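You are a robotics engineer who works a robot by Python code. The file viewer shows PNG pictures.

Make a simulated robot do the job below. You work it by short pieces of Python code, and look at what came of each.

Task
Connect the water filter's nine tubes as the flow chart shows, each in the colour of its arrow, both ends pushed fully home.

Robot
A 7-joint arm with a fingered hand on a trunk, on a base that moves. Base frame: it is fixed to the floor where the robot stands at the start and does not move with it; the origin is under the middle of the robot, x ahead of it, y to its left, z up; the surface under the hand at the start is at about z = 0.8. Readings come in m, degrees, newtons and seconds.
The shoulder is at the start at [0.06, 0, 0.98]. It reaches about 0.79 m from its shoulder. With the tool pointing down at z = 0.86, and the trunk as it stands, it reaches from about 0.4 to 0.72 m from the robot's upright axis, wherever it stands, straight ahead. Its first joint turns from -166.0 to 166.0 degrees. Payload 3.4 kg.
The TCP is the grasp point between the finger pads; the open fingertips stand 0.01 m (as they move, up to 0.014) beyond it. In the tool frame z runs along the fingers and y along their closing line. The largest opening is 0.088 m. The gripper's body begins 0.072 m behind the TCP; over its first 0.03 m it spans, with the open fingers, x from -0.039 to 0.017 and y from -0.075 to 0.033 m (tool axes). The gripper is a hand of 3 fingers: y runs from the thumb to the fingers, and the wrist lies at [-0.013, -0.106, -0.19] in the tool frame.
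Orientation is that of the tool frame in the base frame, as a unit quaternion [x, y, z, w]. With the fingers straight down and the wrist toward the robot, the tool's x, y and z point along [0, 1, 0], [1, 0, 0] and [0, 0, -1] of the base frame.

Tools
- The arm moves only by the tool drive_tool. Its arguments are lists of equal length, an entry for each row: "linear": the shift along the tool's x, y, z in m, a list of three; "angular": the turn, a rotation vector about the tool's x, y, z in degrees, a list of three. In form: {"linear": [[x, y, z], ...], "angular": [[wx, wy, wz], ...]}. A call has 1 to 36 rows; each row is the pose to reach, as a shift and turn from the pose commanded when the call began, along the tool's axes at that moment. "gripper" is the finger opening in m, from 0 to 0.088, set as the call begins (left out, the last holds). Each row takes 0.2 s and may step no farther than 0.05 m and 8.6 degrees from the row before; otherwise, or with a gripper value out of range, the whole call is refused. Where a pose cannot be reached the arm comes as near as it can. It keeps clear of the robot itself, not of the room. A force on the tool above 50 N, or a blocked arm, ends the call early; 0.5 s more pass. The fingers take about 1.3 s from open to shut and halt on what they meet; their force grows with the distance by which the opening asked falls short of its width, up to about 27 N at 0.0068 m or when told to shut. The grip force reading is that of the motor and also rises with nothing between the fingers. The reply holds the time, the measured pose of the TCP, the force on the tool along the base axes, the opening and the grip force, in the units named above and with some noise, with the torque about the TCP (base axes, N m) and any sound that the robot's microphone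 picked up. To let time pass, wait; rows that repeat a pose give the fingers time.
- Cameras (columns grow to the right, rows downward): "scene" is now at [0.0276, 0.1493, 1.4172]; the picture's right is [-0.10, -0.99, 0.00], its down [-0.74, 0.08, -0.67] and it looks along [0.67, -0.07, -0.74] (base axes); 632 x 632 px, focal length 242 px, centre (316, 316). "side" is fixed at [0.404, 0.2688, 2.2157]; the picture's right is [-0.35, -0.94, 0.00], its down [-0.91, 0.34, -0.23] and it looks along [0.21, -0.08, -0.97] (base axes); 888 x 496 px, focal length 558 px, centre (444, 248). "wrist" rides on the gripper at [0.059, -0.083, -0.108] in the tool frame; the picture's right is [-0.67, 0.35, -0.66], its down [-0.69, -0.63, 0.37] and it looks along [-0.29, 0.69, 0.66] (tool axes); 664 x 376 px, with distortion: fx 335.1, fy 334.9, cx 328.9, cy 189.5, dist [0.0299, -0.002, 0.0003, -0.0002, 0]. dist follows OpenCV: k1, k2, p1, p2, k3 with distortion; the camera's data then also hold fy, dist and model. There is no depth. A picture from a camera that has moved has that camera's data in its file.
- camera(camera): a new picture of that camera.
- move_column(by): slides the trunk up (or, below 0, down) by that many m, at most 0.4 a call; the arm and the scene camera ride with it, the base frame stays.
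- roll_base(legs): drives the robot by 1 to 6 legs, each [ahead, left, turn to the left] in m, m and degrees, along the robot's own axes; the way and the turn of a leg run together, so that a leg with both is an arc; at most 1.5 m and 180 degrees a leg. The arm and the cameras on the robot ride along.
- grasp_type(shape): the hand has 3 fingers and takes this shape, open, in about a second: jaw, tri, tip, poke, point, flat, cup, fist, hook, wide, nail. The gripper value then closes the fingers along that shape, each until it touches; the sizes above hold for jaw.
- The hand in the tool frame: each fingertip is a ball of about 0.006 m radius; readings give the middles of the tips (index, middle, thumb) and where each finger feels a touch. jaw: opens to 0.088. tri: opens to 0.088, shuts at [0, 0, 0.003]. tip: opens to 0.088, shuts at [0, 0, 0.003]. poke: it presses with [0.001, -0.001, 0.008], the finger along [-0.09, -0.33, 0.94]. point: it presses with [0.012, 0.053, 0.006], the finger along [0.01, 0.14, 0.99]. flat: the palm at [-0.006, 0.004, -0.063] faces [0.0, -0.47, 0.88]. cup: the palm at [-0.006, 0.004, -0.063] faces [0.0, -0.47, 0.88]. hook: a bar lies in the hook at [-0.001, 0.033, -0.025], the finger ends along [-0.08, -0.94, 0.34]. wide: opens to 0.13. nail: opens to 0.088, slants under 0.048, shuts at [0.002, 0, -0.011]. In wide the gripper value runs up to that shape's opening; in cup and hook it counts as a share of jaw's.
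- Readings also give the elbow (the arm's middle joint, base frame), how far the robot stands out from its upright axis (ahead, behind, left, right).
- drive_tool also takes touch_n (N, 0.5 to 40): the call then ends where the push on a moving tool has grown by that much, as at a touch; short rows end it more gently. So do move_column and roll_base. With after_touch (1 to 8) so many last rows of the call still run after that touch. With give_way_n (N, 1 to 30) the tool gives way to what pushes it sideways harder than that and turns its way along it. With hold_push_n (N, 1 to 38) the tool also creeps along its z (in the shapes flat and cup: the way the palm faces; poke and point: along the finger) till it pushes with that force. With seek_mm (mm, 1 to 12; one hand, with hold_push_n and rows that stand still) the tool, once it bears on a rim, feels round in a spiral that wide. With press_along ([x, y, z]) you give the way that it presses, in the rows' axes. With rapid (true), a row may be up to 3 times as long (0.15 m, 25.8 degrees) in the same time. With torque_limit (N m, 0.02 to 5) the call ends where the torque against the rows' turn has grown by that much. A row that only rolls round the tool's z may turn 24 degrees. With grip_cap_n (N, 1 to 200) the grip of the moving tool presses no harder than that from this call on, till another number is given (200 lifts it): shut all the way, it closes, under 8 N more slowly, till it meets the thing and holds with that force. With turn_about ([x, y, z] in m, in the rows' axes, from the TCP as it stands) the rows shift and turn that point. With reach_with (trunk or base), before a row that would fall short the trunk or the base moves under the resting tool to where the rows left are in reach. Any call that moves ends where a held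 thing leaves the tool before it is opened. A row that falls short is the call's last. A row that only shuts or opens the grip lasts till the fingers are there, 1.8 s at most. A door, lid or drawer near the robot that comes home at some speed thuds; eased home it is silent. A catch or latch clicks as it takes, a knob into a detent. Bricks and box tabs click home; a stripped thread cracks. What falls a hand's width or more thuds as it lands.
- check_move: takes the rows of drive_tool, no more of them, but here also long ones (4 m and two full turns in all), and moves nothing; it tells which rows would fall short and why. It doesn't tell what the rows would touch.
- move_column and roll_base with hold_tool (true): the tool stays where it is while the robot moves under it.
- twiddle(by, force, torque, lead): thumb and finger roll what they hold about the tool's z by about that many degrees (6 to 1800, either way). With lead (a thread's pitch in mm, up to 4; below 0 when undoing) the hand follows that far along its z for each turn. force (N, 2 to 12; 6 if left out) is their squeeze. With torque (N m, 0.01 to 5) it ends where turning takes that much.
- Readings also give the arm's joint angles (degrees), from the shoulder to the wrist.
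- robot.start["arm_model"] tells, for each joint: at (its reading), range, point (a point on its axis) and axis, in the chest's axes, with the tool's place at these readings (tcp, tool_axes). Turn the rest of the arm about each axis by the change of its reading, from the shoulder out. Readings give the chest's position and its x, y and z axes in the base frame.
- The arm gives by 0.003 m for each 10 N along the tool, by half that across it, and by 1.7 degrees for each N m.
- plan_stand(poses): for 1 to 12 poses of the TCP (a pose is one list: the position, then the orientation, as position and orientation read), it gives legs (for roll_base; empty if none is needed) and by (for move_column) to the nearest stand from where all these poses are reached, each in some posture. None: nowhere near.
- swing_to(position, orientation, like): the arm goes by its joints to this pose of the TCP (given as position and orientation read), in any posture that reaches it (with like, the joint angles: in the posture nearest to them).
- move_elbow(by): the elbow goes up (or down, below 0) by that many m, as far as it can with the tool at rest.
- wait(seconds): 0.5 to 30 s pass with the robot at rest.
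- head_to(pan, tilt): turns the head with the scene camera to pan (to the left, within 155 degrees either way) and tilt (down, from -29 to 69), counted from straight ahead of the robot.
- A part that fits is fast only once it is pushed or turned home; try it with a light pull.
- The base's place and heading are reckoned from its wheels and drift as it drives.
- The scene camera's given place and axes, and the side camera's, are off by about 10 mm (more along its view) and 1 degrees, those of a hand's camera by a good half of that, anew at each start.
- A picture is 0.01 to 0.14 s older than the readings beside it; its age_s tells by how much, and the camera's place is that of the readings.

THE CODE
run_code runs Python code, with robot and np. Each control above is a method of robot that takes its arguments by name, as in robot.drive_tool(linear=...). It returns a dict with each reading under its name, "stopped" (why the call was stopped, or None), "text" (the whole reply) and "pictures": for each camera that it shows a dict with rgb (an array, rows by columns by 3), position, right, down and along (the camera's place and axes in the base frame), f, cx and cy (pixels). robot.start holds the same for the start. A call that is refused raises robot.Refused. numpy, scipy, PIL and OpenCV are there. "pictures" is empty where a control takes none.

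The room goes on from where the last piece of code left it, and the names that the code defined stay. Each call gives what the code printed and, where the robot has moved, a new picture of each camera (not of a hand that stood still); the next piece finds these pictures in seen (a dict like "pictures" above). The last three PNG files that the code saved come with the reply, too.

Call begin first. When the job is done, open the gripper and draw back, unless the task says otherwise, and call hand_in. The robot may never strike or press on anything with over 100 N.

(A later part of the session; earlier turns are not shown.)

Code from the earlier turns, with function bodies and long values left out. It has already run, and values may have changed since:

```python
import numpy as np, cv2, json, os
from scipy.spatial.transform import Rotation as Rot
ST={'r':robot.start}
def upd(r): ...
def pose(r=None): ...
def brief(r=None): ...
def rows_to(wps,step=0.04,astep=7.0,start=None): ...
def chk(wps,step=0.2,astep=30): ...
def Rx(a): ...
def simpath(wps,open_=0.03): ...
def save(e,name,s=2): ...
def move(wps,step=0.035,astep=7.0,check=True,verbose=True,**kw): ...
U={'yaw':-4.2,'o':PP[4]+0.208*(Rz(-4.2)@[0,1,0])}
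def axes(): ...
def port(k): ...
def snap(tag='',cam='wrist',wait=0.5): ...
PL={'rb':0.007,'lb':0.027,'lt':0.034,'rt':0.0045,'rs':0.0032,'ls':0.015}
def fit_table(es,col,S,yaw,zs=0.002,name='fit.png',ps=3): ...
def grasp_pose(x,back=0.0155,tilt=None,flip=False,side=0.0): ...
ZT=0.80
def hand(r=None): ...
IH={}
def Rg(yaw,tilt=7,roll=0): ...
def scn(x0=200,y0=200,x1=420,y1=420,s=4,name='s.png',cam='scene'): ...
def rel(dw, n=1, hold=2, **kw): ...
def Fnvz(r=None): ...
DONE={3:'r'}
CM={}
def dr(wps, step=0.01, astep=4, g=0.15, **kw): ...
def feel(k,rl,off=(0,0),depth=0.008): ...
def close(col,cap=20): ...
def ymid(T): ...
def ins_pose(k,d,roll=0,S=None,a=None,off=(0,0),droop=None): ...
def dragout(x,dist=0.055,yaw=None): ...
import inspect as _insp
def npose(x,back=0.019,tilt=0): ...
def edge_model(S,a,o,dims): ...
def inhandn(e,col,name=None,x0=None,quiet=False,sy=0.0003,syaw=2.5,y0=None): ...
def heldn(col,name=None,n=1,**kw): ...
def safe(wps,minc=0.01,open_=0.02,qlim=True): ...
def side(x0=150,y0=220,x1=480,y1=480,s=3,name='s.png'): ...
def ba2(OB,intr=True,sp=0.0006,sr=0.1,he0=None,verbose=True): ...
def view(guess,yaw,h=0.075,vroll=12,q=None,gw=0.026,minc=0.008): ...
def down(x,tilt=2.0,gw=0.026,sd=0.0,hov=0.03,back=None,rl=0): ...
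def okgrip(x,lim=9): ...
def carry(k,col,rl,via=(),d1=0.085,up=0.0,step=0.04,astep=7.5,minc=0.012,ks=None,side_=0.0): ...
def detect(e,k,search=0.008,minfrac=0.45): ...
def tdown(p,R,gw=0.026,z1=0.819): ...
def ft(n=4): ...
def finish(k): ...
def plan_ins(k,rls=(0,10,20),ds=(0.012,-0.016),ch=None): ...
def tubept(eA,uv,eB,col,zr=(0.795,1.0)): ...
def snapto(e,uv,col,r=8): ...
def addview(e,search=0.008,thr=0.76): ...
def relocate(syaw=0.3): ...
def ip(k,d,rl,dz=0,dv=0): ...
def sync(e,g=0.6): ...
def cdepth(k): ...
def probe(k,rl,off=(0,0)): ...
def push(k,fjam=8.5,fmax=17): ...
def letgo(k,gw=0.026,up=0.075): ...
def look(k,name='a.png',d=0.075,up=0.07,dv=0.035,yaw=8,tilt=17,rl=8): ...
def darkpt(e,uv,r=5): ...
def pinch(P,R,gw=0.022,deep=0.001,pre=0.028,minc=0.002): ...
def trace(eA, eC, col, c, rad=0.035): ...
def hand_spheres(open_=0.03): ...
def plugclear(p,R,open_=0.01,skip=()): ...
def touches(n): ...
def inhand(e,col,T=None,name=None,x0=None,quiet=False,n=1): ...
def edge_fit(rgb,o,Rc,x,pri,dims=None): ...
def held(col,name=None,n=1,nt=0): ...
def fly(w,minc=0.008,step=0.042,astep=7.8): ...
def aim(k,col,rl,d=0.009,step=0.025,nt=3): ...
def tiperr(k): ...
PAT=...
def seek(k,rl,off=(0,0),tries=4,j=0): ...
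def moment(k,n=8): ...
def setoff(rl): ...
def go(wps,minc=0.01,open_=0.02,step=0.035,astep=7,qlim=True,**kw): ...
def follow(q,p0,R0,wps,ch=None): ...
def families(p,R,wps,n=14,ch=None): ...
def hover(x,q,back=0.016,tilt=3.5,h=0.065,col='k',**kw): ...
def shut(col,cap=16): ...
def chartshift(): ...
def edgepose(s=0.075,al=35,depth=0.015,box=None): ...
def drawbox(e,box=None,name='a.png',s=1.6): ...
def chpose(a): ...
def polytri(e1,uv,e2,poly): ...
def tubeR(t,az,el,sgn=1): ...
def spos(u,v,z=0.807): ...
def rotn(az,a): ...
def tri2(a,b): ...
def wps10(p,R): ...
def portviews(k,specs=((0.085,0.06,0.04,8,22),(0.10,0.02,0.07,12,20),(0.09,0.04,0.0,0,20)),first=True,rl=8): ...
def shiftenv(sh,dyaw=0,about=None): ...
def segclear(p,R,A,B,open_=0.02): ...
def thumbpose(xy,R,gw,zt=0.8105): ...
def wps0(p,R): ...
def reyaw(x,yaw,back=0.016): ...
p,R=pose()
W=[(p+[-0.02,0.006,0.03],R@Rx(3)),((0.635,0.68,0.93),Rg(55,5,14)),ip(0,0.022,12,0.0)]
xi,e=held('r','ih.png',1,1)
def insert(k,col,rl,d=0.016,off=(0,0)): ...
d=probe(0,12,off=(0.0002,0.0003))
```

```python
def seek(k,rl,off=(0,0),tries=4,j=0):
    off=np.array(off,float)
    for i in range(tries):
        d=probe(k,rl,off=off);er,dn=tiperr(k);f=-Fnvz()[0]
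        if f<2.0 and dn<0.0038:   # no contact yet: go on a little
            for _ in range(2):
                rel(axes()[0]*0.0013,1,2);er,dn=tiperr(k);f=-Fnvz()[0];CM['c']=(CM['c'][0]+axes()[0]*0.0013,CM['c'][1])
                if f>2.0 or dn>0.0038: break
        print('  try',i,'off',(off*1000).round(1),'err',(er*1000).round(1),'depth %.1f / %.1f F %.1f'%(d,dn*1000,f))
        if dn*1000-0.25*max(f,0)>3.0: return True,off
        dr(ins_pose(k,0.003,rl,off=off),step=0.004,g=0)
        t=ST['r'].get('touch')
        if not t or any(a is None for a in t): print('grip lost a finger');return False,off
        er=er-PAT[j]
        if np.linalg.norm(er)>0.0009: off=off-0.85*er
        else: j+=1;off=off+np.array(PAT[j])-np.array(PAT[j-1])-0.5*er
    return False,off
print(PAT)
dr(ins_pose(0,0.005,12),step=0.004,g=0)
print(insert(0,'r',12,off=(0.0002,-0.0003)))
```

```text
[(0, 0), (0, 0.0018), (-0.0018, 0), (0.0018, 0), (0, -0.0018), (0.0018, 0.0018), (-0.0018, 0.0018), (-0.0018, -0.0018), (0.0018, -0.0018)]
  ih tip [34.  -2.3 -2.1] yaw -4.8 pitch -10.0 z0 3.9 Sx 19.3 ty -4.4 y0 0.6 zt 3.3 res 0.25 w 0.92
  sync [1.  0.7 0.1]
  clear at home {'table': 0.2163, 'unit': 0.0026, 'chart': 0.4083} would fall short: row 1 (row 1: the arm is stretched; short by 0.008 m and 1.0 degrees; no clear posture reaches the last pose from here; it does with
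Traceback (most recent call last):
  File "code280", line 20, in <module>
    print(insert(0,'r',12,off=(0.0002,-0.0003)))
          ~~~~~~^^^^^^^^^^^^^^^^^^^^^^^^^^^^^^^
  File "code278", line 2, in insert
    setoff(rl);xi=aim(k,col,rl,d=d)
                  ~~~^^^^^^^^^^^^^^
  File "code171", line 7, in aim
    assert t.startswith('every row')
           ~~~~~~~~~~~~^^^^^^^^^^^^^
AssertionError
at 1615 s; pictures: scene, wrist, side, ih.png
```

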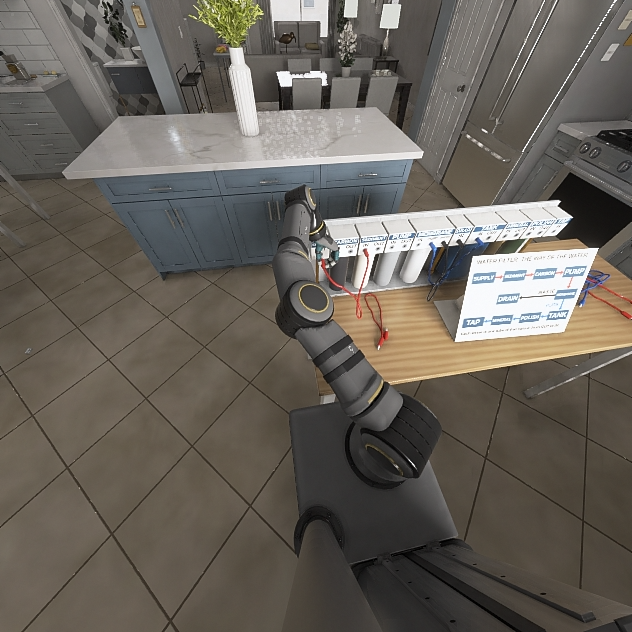

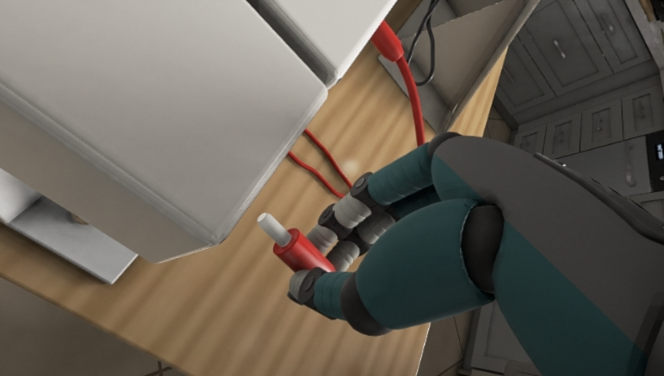

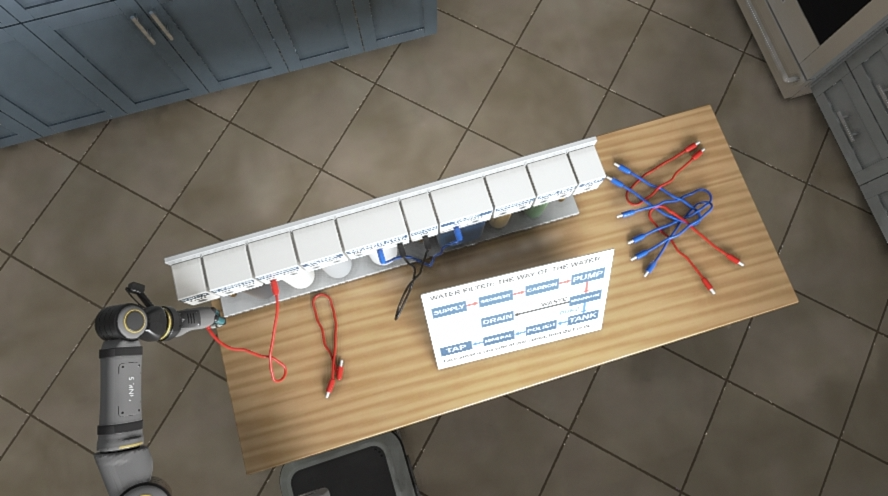

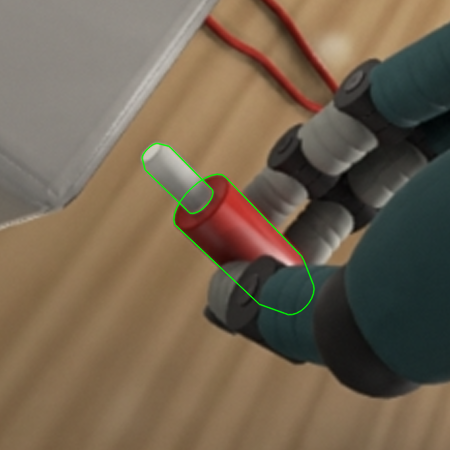

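```python
def repitch(k,col,rl,target=5,dv=0.0,tilt=3):
    N,V,Z=axes();R=Rg(U['yaw']-np.degrees(np.arctan2(IH['a'][1],IH['a'][0]))*-1*0,tilt,rl)
    tipt=IH['S']+IH['a']*PL['ls'];pit=np.degrees(np.arcsin(IH['a'][2]))
    dz=(tipt[0]-0.003)*(np.tan(np.radians(target))-np.tan(np.radians(pit)))/np.cos(np.radians(rl))
    def P(d,z): return port(k)+V*dv-N*d+Z*z-R@tipt,R
    zc=-0.021-0.0032
    W=[P(0.008,zc-0.004),P(-0.006,zc-0.003)];s=simpath(W+[P(-0.006,zc+dz)],0.01);print(s,'dz',dz);assert s[1]<0.002 and s[0]['unit']>0.002
    r=dr(W,step=0.012,astep=5,g=0);assert not r['stopped']
    r=dr(P(-0.006,zc+dz),step=0.003,g=0);print('F',Fnvz())
    dr([P(-0.006,zc+dz-0.003),P(0.010,zc+dz-0.003),ins_pose(k,0.016,rl,S=IH['S'],a=np.array([1.,0,0.05]))],step=0.012,astep=5,g=0)
    IH['x'][4]=target;IH['x'][2]=0.0035+IH['x'][0]*np.tan(np.radians(target))
    return held(col,'ih.png',1,1)
print(IH['x'])
xi,e=repitch(0,'r',12);hand()
```

```text
[  0.0193  -0.0011   0.0005  -4.819  -10.0198]
({'table': 0.1818, 'unit': 0.0153, 'chart': 0.4005}, 0.0002, array([-39.,  70., -76.,  54.,  42.,  83.,  80.]), 29.3) dz 0.008367281317793183
F [ 0.0353  1.2036 -1.6   ]
  ih tip [34.4 -5.7 -0. ] yaw -9.4 pitch -9.0 z0 5.5 Sx 19.8 ty -6.0 y0 -0.0 zt 4.3 res 0.28 w 0.97
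w 0.0093 gf 10.9 tips [[0.0064, 0.0098, 0.0027], [-0.0106, 0.0105, 0.0023], [0.0, -0.0102, 0.0017]] touch [[0.0051, 0.0061, 0.0038], [-0.0087, 0.0073, 0.0048], [0.0018, -0.0065, 0.004]] stop None snd []
at 1622 s; pictures: scene, wrist, side, ih.png
```

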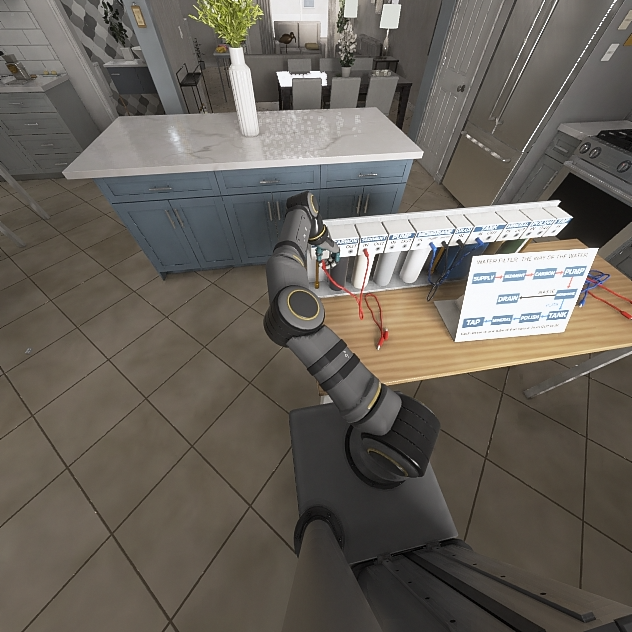

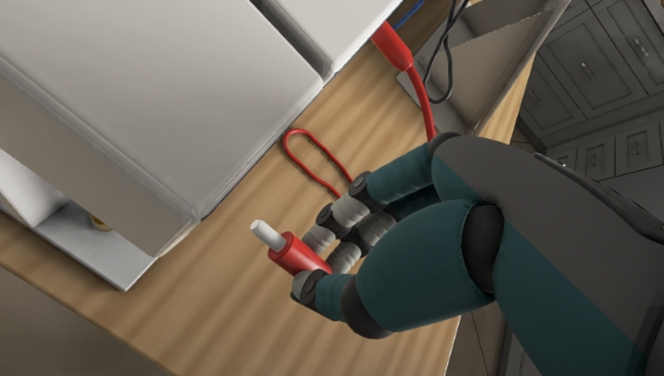

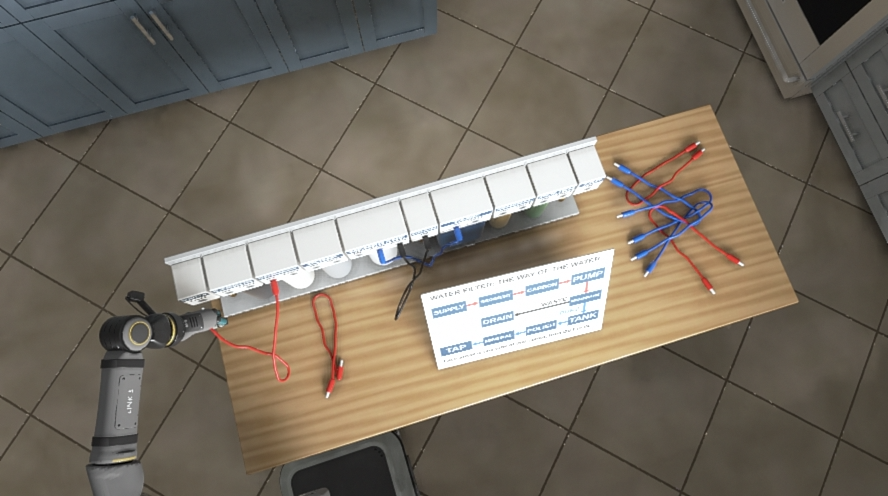

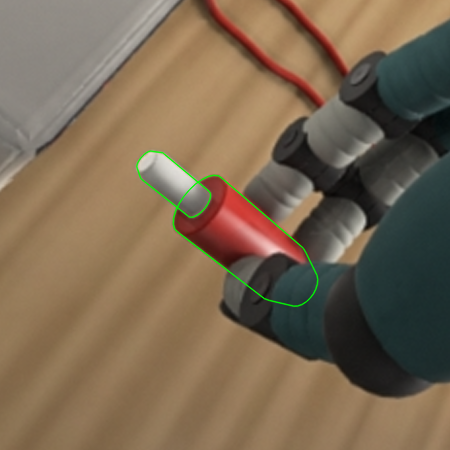

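```python
Rt=Rg(5,3.5,0)
W=[((0.625,0.675,0.93),Rg(2,3.5,5)),((0.60,0.665,0.835),Rt),((0.60,0.665,0.823),Rt)];s=simpath(W,0.01);print(s)
r=move(W,step=0.04,astep=7,verbose=False);hand()
lin,ang=rows_to([((0.60,0.665,ZT+0.002),Rt)],0.0015,4);upd(robot.drive_tool(linear=lin,angular=ang,touch_n=3));brief();xi,e=held('r','ih.png',1,0);hand()
```

```text
({'table': 0.0175, 'unit': 0.0263, 'chart': 0.3836}, 0.0, array([-66.,  82., -68., 100.,  47.,  46.,  75.]), 36.3)
w 0.0083 gf 10.9 tips [[0.0044, 0.0099, 0.0029], [-0.0096, 0.0101, 0.0035], [0.0014, -0.0087, 0.0021]] touch [[0.0052, 0.0064, 0.0034], [-0.0075, 0.0066, 0.0068], [0.0018, -0.0067, 0.0041]] stop None snd []
t 1625.7 p [0.5975 0.6643 0.8212] x [0.994 0.09  0.062] z [ 0.062  0.003 -0.998] F [0.3, 0.5, 1.7] w 0.0075 gf 5.3 q [-65.9, 80.5, -66.4, 100.8, 45.9, 44.5, 75.1] stop stopped in row 5: the force on the tool changed by as much as was asked; the commanded pose now lies on the row's line, as far along as the tool got
finger off [None, [-0.0058, 0.0056, 0.0094], [0.0031, -0.0041, 0.0062]]
  ih tip [34.4 -3.2  4.8] yaw -3.2 pitch 1.6 z0 3.8 Sx 19.4 ty 0.0 y0 -1.2 zt 3.0 res 0.15 w 0.14
w 0.0075 gf 4.5 tips [[0.005, 0.0066, 0.0027], [-0.0093, 0.0076, 0.0023], [-0.0001, -0.0034, 0.0002]] touch [None, [-0.0058, 0.0056, 0.0094], [0.0031, -0.0041, 0.0062]] stop None snd []
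at 1626 s; pictures: scene, wrist, side, ih.png
```

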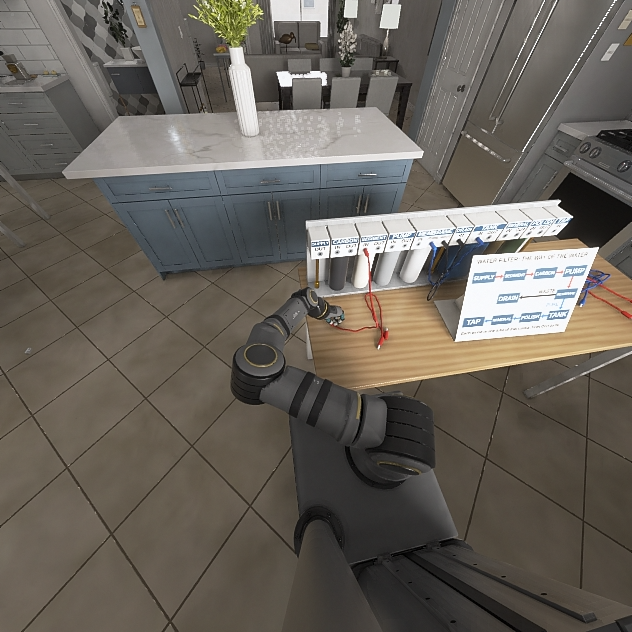

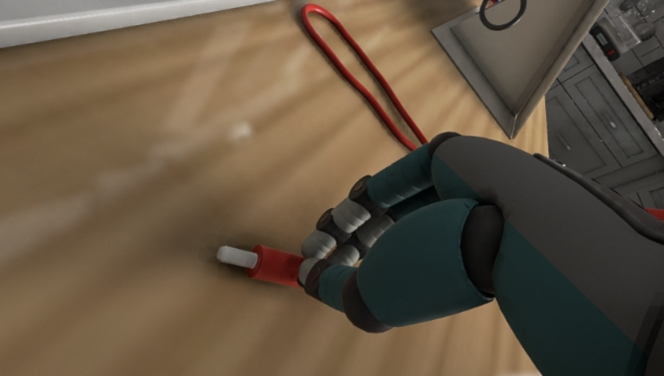

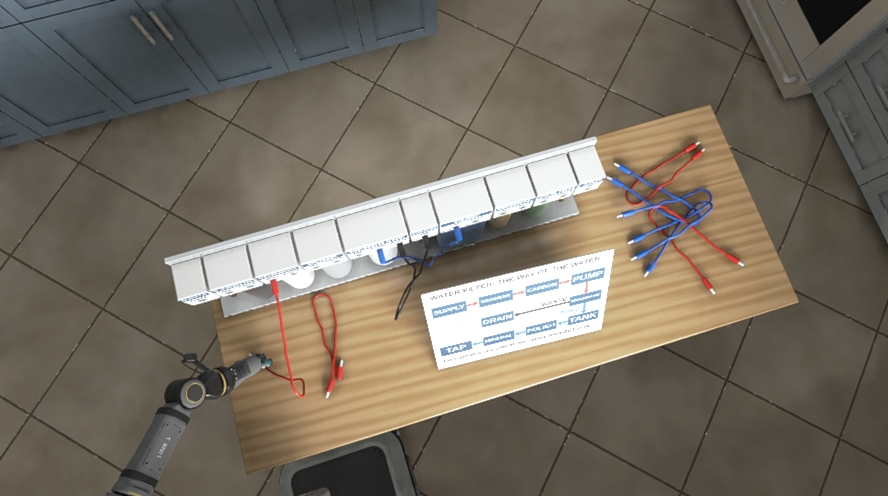

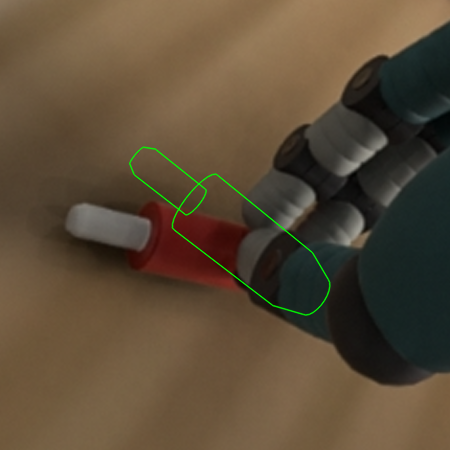

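```python
e=snap();save(e,'a.png',2);brief();hand()
es=scn(200,150,460,410,3,'s.png')
```

```text
t 1626.8 p [0.5975 0.6644 0.8212] x [0.994 0.09  0.062] z [ 0.062  0.003 -0.998] F [0.0, -0.9, 1.9] w 0.0075 gf 5.2 q [-66.0, 80.5, -66.4, 100.8, 45.9, 44.5, 75.1] stop None
w 0.0075 gf 5.2 tips [[0.005, 0.0066, 0.0027], [-0.0093, 0.0076, 0.0023], [-0.0001, -0.0034, 0.0002]] touch [None, [-0.0063, 0.0065, 0.0088], [0.0032, -0.0037, 0.0077]] stop None snd []
at 1627 s; pictures: scene, wrist, side, a.png, s.png
```

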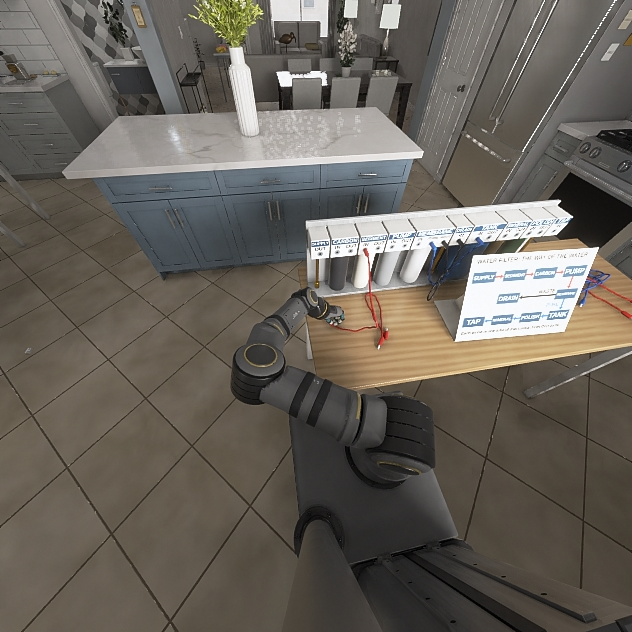

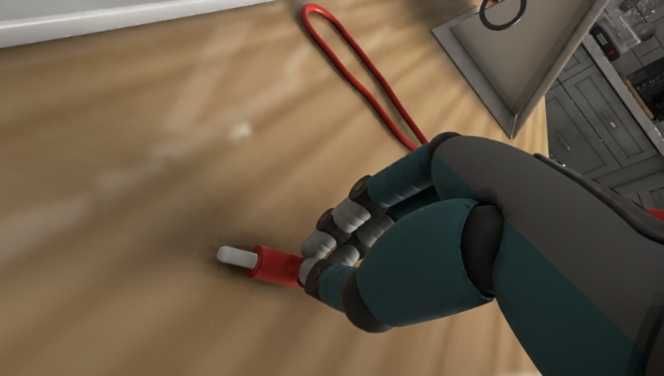

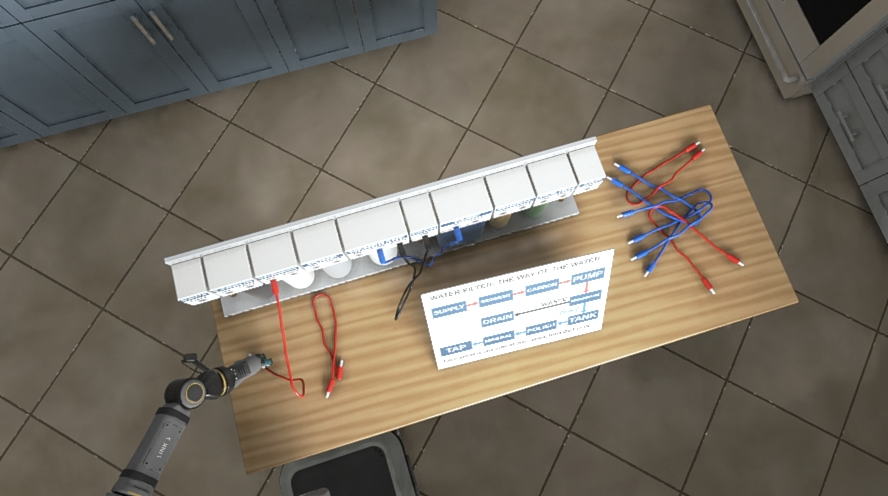

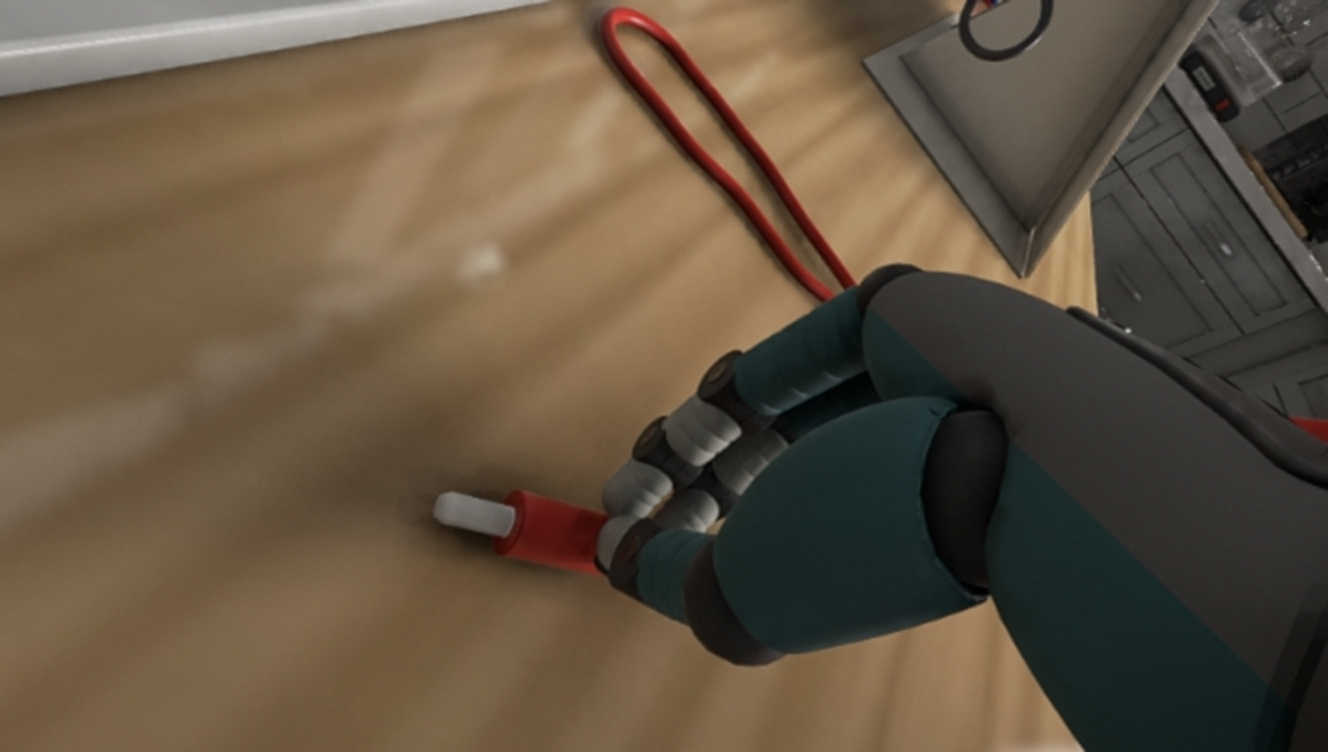

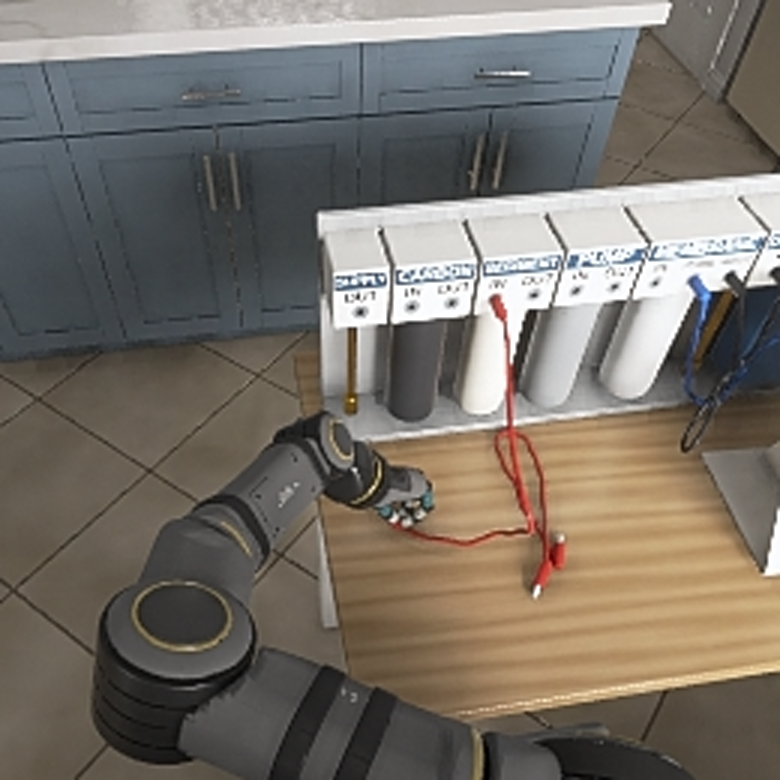

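```python
x=fit_table([e],'r',[0.62,0.667],10,zs=0.0005,ps=1,name='fit0.png')
p,R=pose()
d=R.T@np.array([0,0,-1.0])
lin=[(d*s).tolist() for s in (0.001,0.004,0.007,0.009,0.009)]
r=upd(robot.drive_tool(linear=lin,angular=[[0,0,0]]*5,gripper=0.026));brief();hand()
e=snap();x=fit_table([e],'r',x[:2],x[3],zs=0.0005,ps=1);save(e,'a.png',2)
```

```text
plug [ 0.6187  0.675   0.8062 32.8561  5.3337] rms 0.336
t 1628.1 p [0.5991 0.6642 0.813 ] x [0.994 0.092 0.06 ] z [ 0.06   0.001 -0.998] F [-2.1, 1.0, 7.4] w 0.0264 gf 0.1 q [-65.5, 81.5, -65.8, 99.8, 46.0, 44.4, 75.9] stop None
w 0.0264 gf 0.1 tips [[0.0048, 0.0188, 0.0023], [-0.0101, 0.0186, 0.0025], [-0.0003, -0.0202, 0.0029]] touch [None, [-0.0079, 0.0138, 0.0055], None] stop None snd []
plug [ 0.608   0.6719  0.8072 51.9252  9.6706] rms 0.29
at 1629 s; pictures: scene, wrist, side, fit0.png, fit.png, a.png
```

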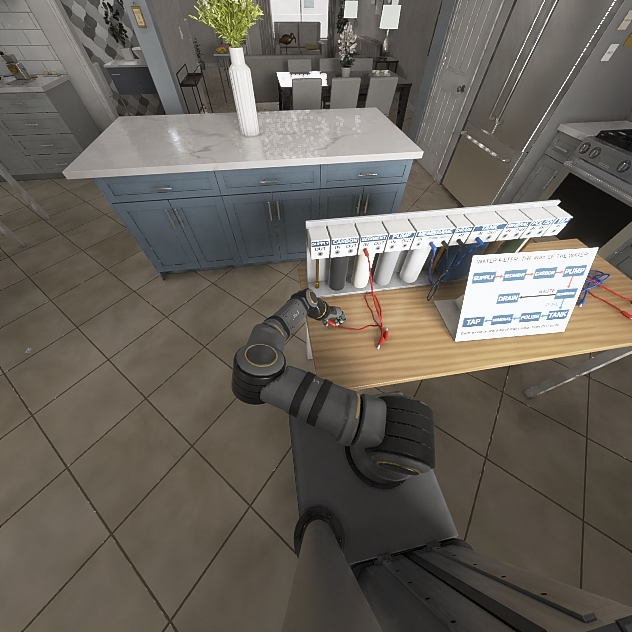

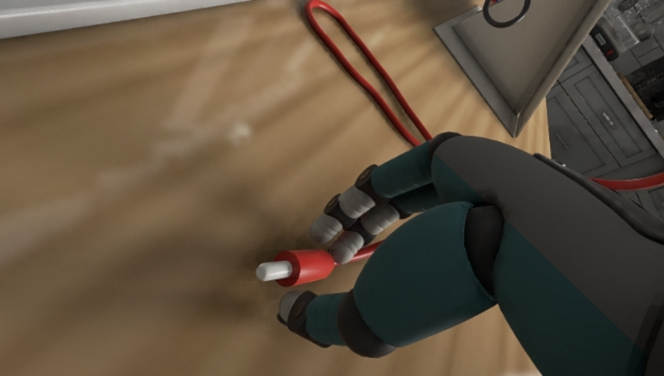

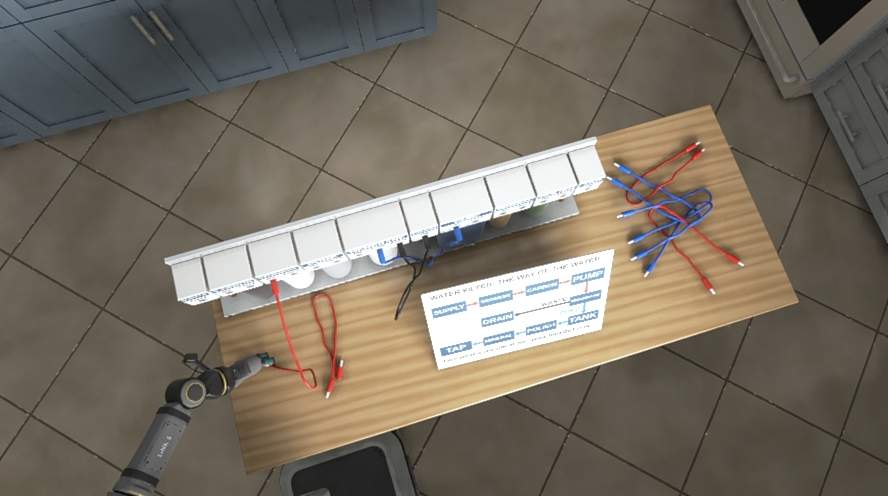

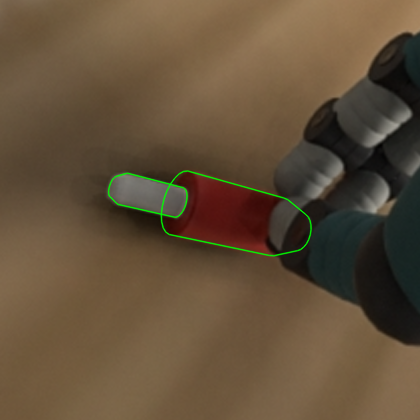

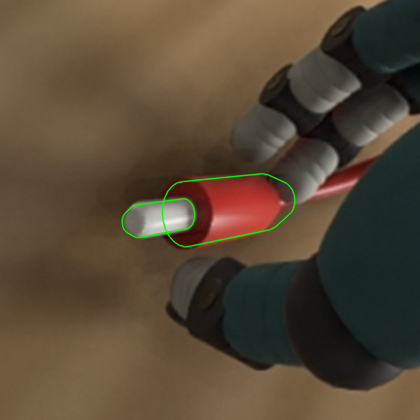

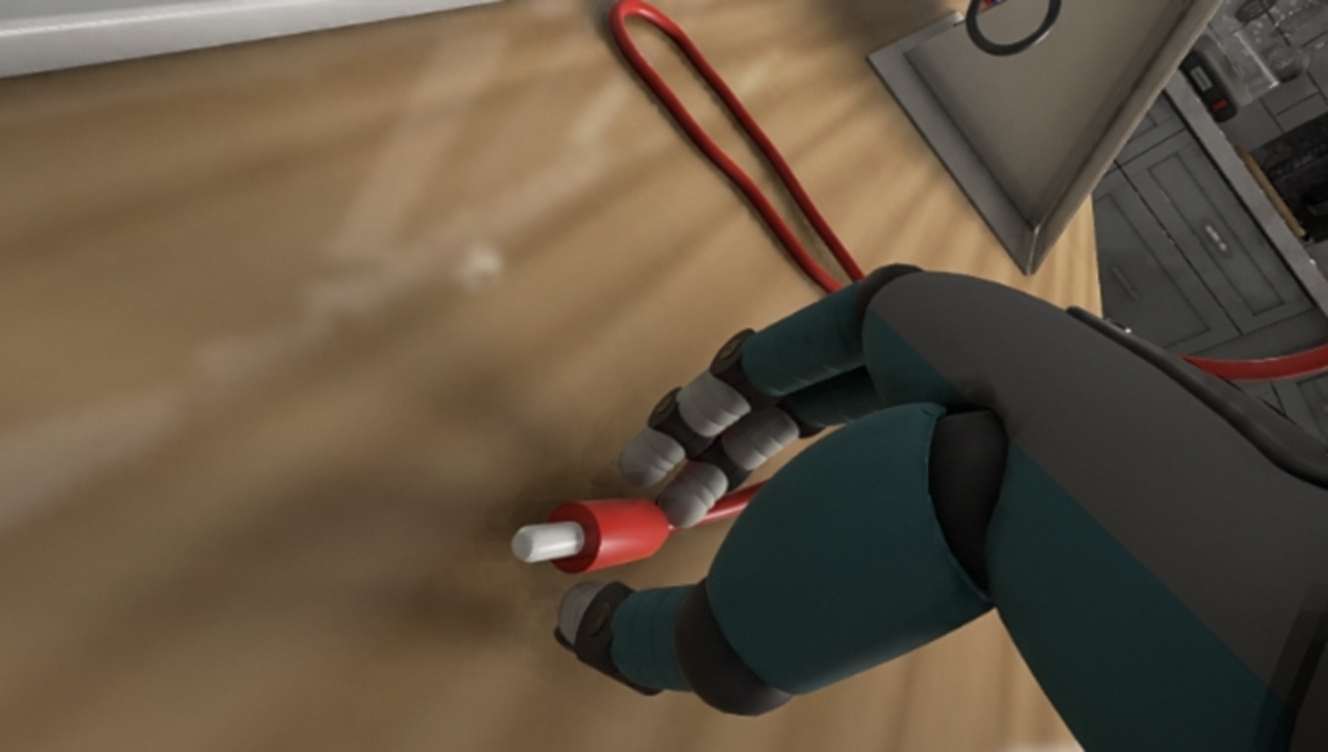

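```python
rel([0.0005,-0.003,0.0012],1,2);brief();hand()
p,R=pose()
lin,ang=rows_to([(np.r_[p[:2],ZT+0.006],R)],0.0015,4);upd(robot.drive_tool(linear=lin,angular=ang,touch_n=2.5));brief();hand()
e=snap();x=fit_table([e],'r',x[:2],x[3],zs=0.0005,ps=1)
p,R=pose();print('in hand',R.T@(x[:3]-p))
```

```text
t 1629.5 p [0.5995 0.6626 0.8157] x [0.994 0.09  0.06 ] z [ 0.06   0.001 -0.998] F [-0.1, 3.8, 7.5] w 0.0249 gf 0.0 q [-65.1, 81.2, -65.9, 99.9, 45.9, 44.3, 75.4] stop None
w 0.0249 gf 0.0 tips [[0.0048, 0.0188, 0.0023], [-0.009, 0.0175, 0.0028], [-0.0003, -0.0202, 0.0029]] touch [None, [-0.0084, 0.0137, 0.0068], None] stop None snd []
t 1631.0 p [0.5983 0.6632 0.816 ] x [0.994 0.09  0.06 ] z [ 0.06  -0.001 -0.998] F [0.7, 2.7, 4.9] w 0.0264 gf 0.1 q [-65.3, 81.0, -66.0, 100.1, 45.8, 44.2, 75.5] stop stopped in row 3: the force on the tool changed by as much as was asked; the commanded pose now lies on the row's line, as far along as the tool got
w 0.0264 gf 0.1 tips [[0.0048, 0.0188, 0.0023], [-0.0089, 0.0213, 0.004], [-0.0003, -0.0202, 0.0029]] touch [None, [-0.009, 0.0177, 0.0073], None] stop stopped in row 3: the force on the tool changed by as much as was asked; the commanded pose now lies on the row's line, as far along as the tool got snd []
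plug [ 0.6037  0.6675  0.8068 62.7204  9.114 ] rms 0.281
in hand [ 0.0052 -0.0042  0.0097]
at 1632 s; pictures: scene, wrist, side, fit.png
```

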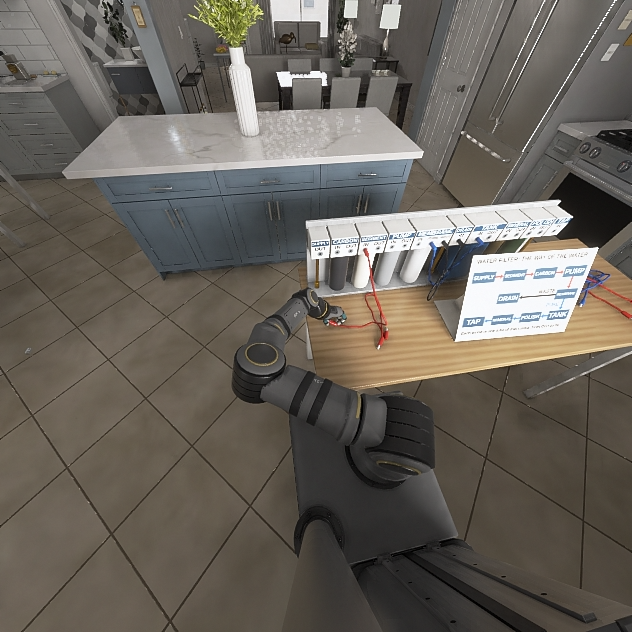

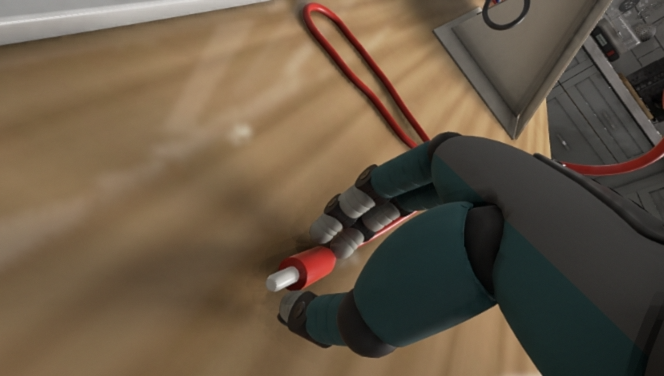

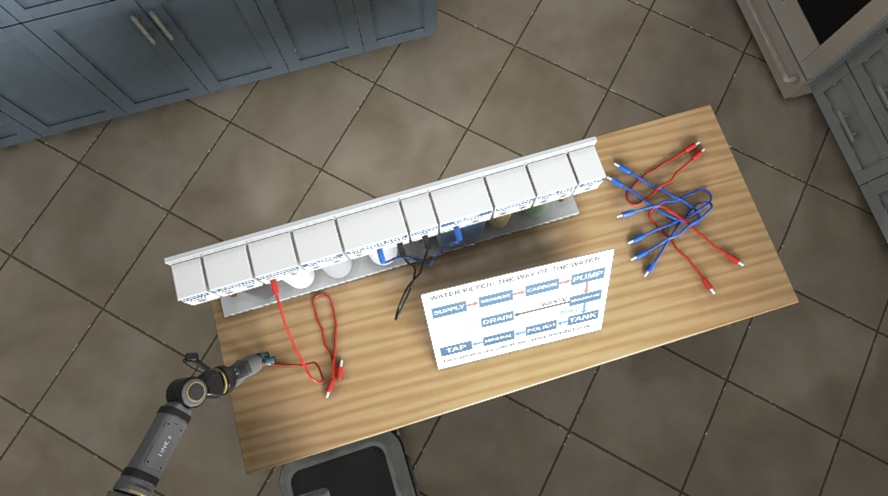

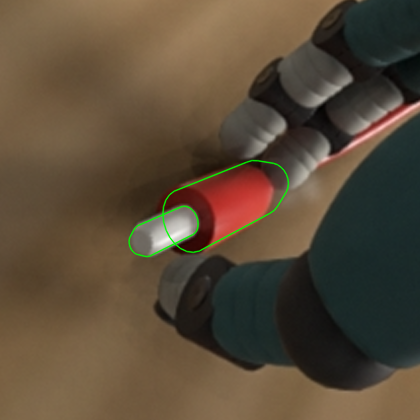

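```python
rel([0,0,0.002],2,2);brief();hand()
e=snap();x=fit_table([e],'r',x[:2],x[3],zs=0.0005,ps=1,name='fit0.png')
rel([0,0,0.001],1,2);brief();hand()
e=snap(wait=1);x=fit_table([e],'r',x[:2],x[3],zs=0.0005,ps=1)
es=scn(280,260,420,380,6,'s.png')
```

```text
t 1632.6 p [0.5985 0.6618 0.8178] x [0.994 0.09  0.06 ] z [ 0.06   0.001 -0.998] F [-0.2, 0.7, 0.3] w 0.0264 gf 0.1 q [-65.3, 80.8, -66.0, 100.4, 45.8, 44.1, 75.3] stop None
w 0.0264 gf 0.1 tips [[0.0048, 0.0188, 0.0023], [-0.0092, 0.0207, 0.0041], [-0.0003, -0.0202, 0.0029]] touch [None, [-0.0084, 0.018, 0.0077], None] stop None snd []
plug [ 0.6037  0.6673  0.8069 62.7972  8.3145] rms 0.281
t 1634.0 p [0.5981 0.6613 0.817 ] x [0.994 0.092 0.06 ] z [ 0.06   0.003 -0.998] F [-0.1, -0.9, 1.0] w 0.0252 gf 0.1 q [-65.3, 80.6, -66.0, 100.6, 45.8, 44.0, 75.1] stop None
w 0.0252 gf 0.1 tips [[0.0048, 0.0188, 0.0023], [-0.0093, 0.0184, 0.003], [-0.0003, -0.0202, 0.0029]] touch [None, [-0.0086, 0.0152, 0.0078], None] stop None snd []
plug [ 0.6064  0.6732  0.8067 60.2251  5.7473] rms 0.27
at 1635 s; pictures: scene, wrist, side, fit0.png, fit.png, s.png
```

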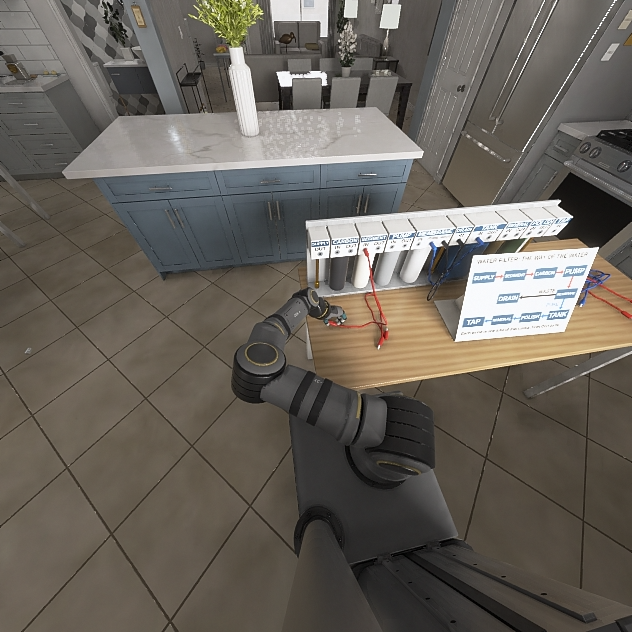

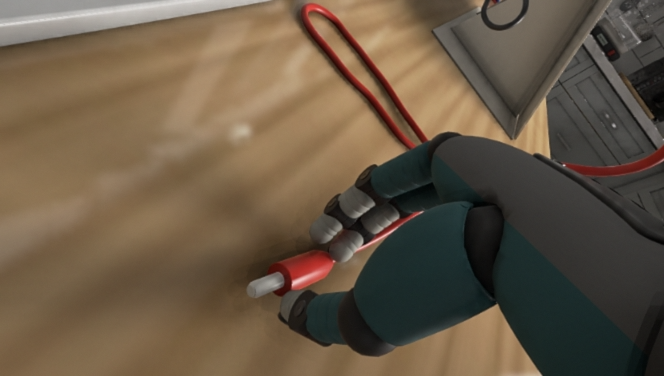

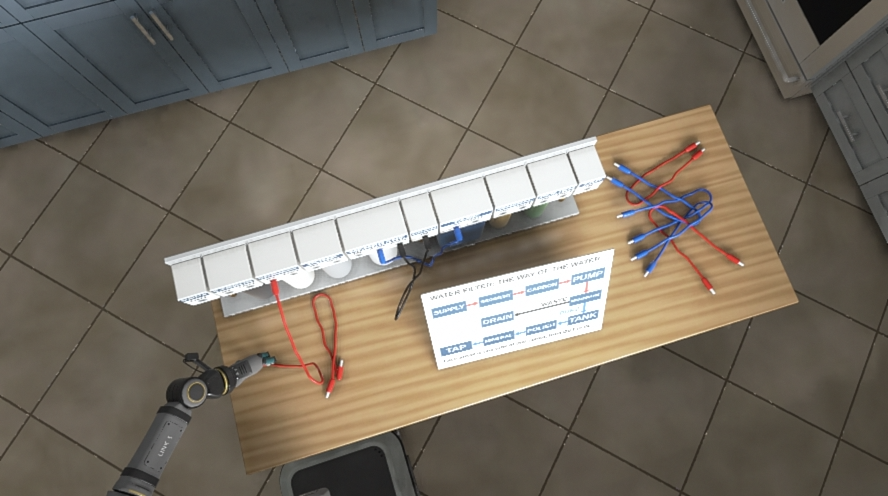

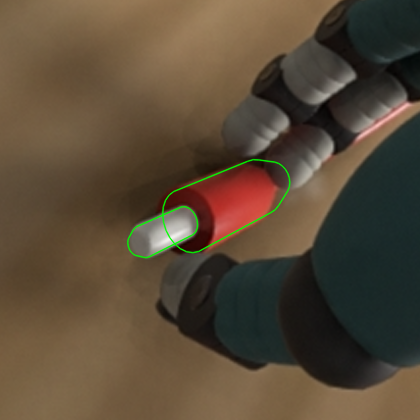

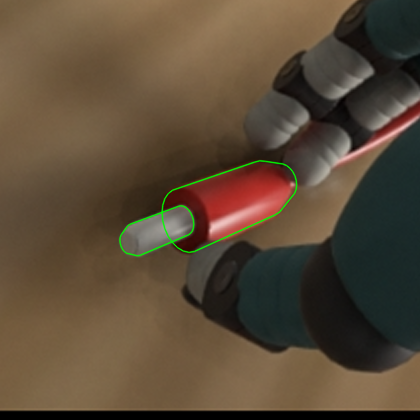

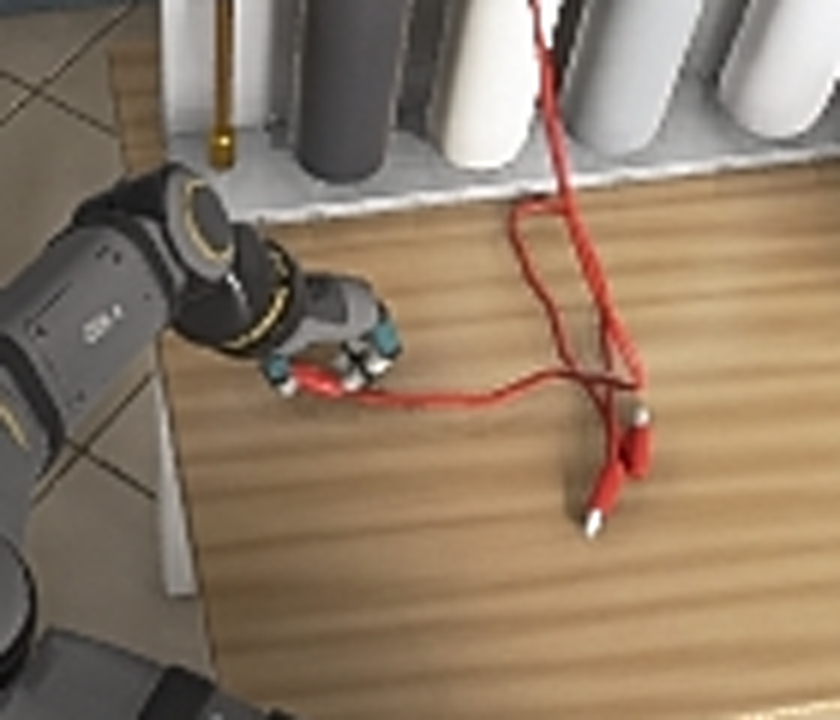

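```python
pg,Rgp=grasp_pose(np.r_[x[:4],0],0.0155,3.5);p,R=pose();print(pg,p)
w=[(p+[0,0,0.002],R),(np.r_[pg[:2],0.8185],Rg(30,3.5,0)),(np.r_[pg[:2],0.8155],Rg(x[3]-3,3.5,0))]
print(simpath(w,0.026),chk(w)[:200])
r=move(w,step=0.01,astep=8,gripper=0.028);hand()
e=snap();x=fit_table([e],'r',x[:2],x[3],zs=0.0005,ps=1)
p,R=pose();print('in hand',R.T@(x[:3]-p))
```

```text
[0.5986 0.6596 0.8097] [0.5981 0.6613 0.8172]
({'table': 0.01, 'unit': 0.0791, 'chart': 0.3749}, 0.0001, array([-31.,  44., -27., 121.,  29., -11.,  18.]), 26.5) every row is in reach
fingertips at the last pose, as now bent (base frame): [[0.618, 0.654, 0.813], [0.611, 0.642, 0.812], [0.584, 0.671, 0.813]]
t 1637.7 p [0.5994 0.6588 0.8165] x [0.545 0.836 0.064] z [ 0.034  0.055 -0.998] F [0.8, -0.1, 1.3] w 0.0265 gf 0.0 q [-32.2, 44.2, -27.9, 120.1, 27.7, -10.6, 19.8] stop None
w 0.0265 gf 0.0 tips [[0.0048, 0.0188, 0.0023], [-0.0093, 0.0184, 0.003], [-0.0005, -0.0207, 0.0031]] touch [None, [-0.0083, 0.0172, 0.0074], None] stop None snd []
plug [ 0.6029  0.6728  0.8068 97.7702  7.9245] rms 0.188
in hand [ 0.0136 -0.0046  0.0105]
at 1639 s; pictures: scene, wrist, side, fit.png
```

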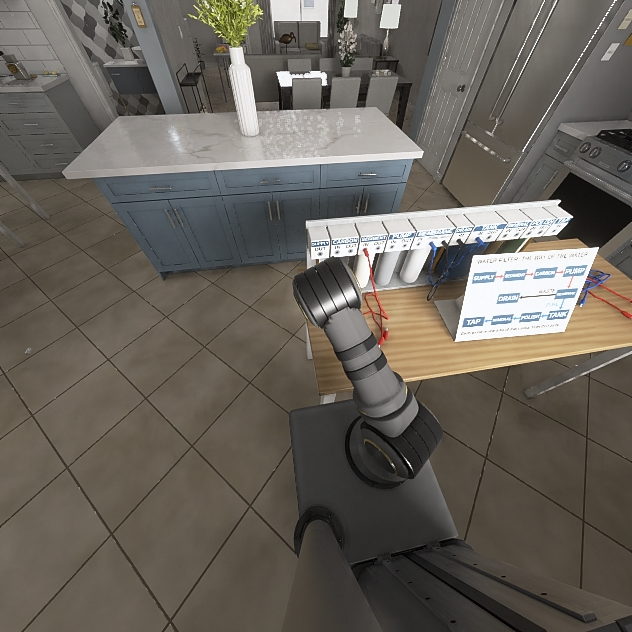

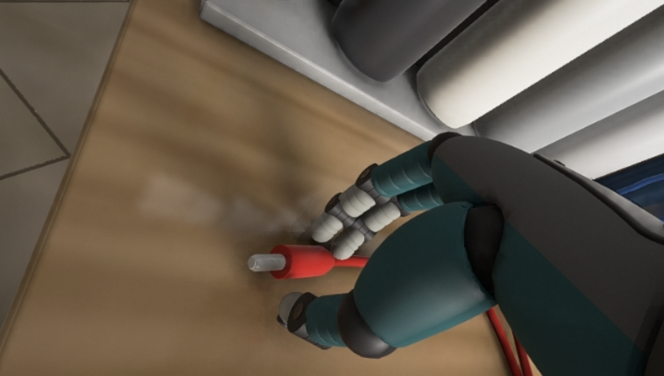

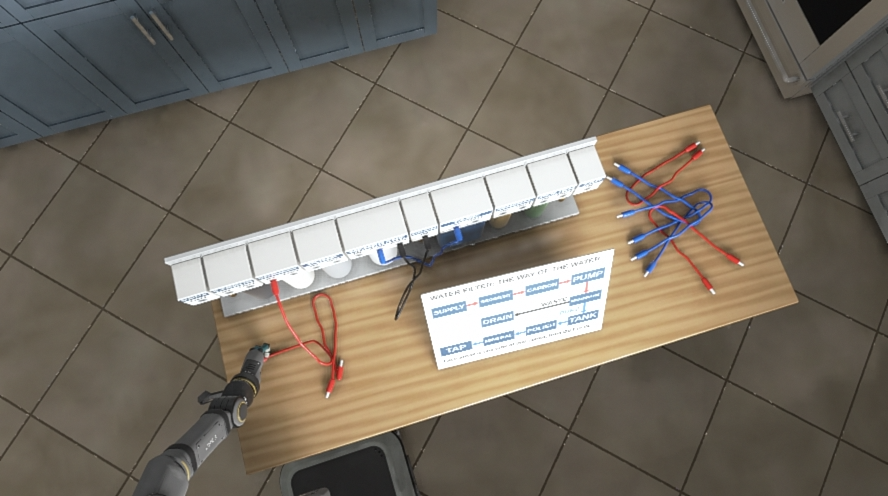

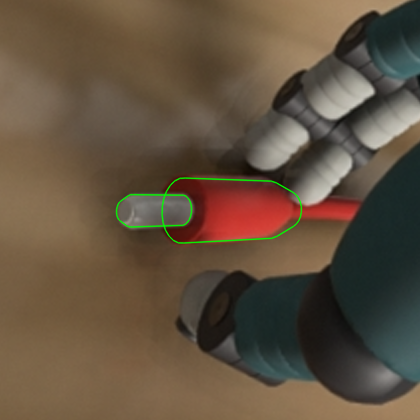

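```python
pg,Rgp=grasp_pose(np.r_[x[:4],0],0.0155,3.5);p,R=pose();print(pg,p)
yw=94
pg=pg+np.array([0.001,0,0])
w=[(p+[0,0,0.0035],R),(np.r_[(p[:2]+pg[:2])/2,0.8200],Rg(76,3.5,0)),(np.r_[pg[:2],0.8185],Rg(yw,3.5,0)),(np.r_[pg[:2],0.8128],Rg(yw,3.5,0)),(np.r_[pg[:2],0.8128],Rg(yw,3.5,0))]
print(simpath(w,0.028),chk(w)[:200])
lin=[(R.T@(a-p)).tolist() for a,b in w];ang=[np.degrees(Rot.from_matrix(R.T@b).as_rotvec()).tolist() for a,b in w]
upd(robot.drive_tool(linear=lin,angular=ang,rapid=True));brief();hand()
e=snap();x=fit_table([e],'r',x[:2],x[3],zs=0.0005,ps=1)
p,R=pose();print('in hand',R.T@(x[:3]-p))
```

```text
[0.605  0.6573 0.8098] [0.599  0.6584 0.8164]
({'table': 0.0073, 'unit': 0.0832, 'chart': 0.3217}, 0.0001, array([ 13.,  41.,   6., 118., -29., -16.,  16.]), 25.4) every row is in reach
fingertips at the last pose, as now bent (base frame): [[0.625, 0.666, 0.809], [0.627, 0.652, 0.808], [0.585, 0.658, 0.809]]
t 1639.7 p [0.6064 0.6591 0.8133] x [-0.075  0.996  0.057] z [-0.005  0.056 -0.998] F [-0.8, -0.6, 0.0] w 0.027 gf 0.0 q [12.7, 41.4, 6.6, 117.9, -27.6, -16.1, 14.6] stop None
w 0.027 gf 0.0 tips [[0.0054, 0.0208, 0.003], [-0.0085, 0.0193, 0.003], [-0.0005, -0.0207, 0.0031]] touch None stop None snd []
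plug [ 0.6115  0.6792  0.8083 98.398  -5.4672] rms 0.184
in hand [0.0194 0.0067 0.006 ]
at 1641 s; pictures: scene, wrist, side, fit.png
```

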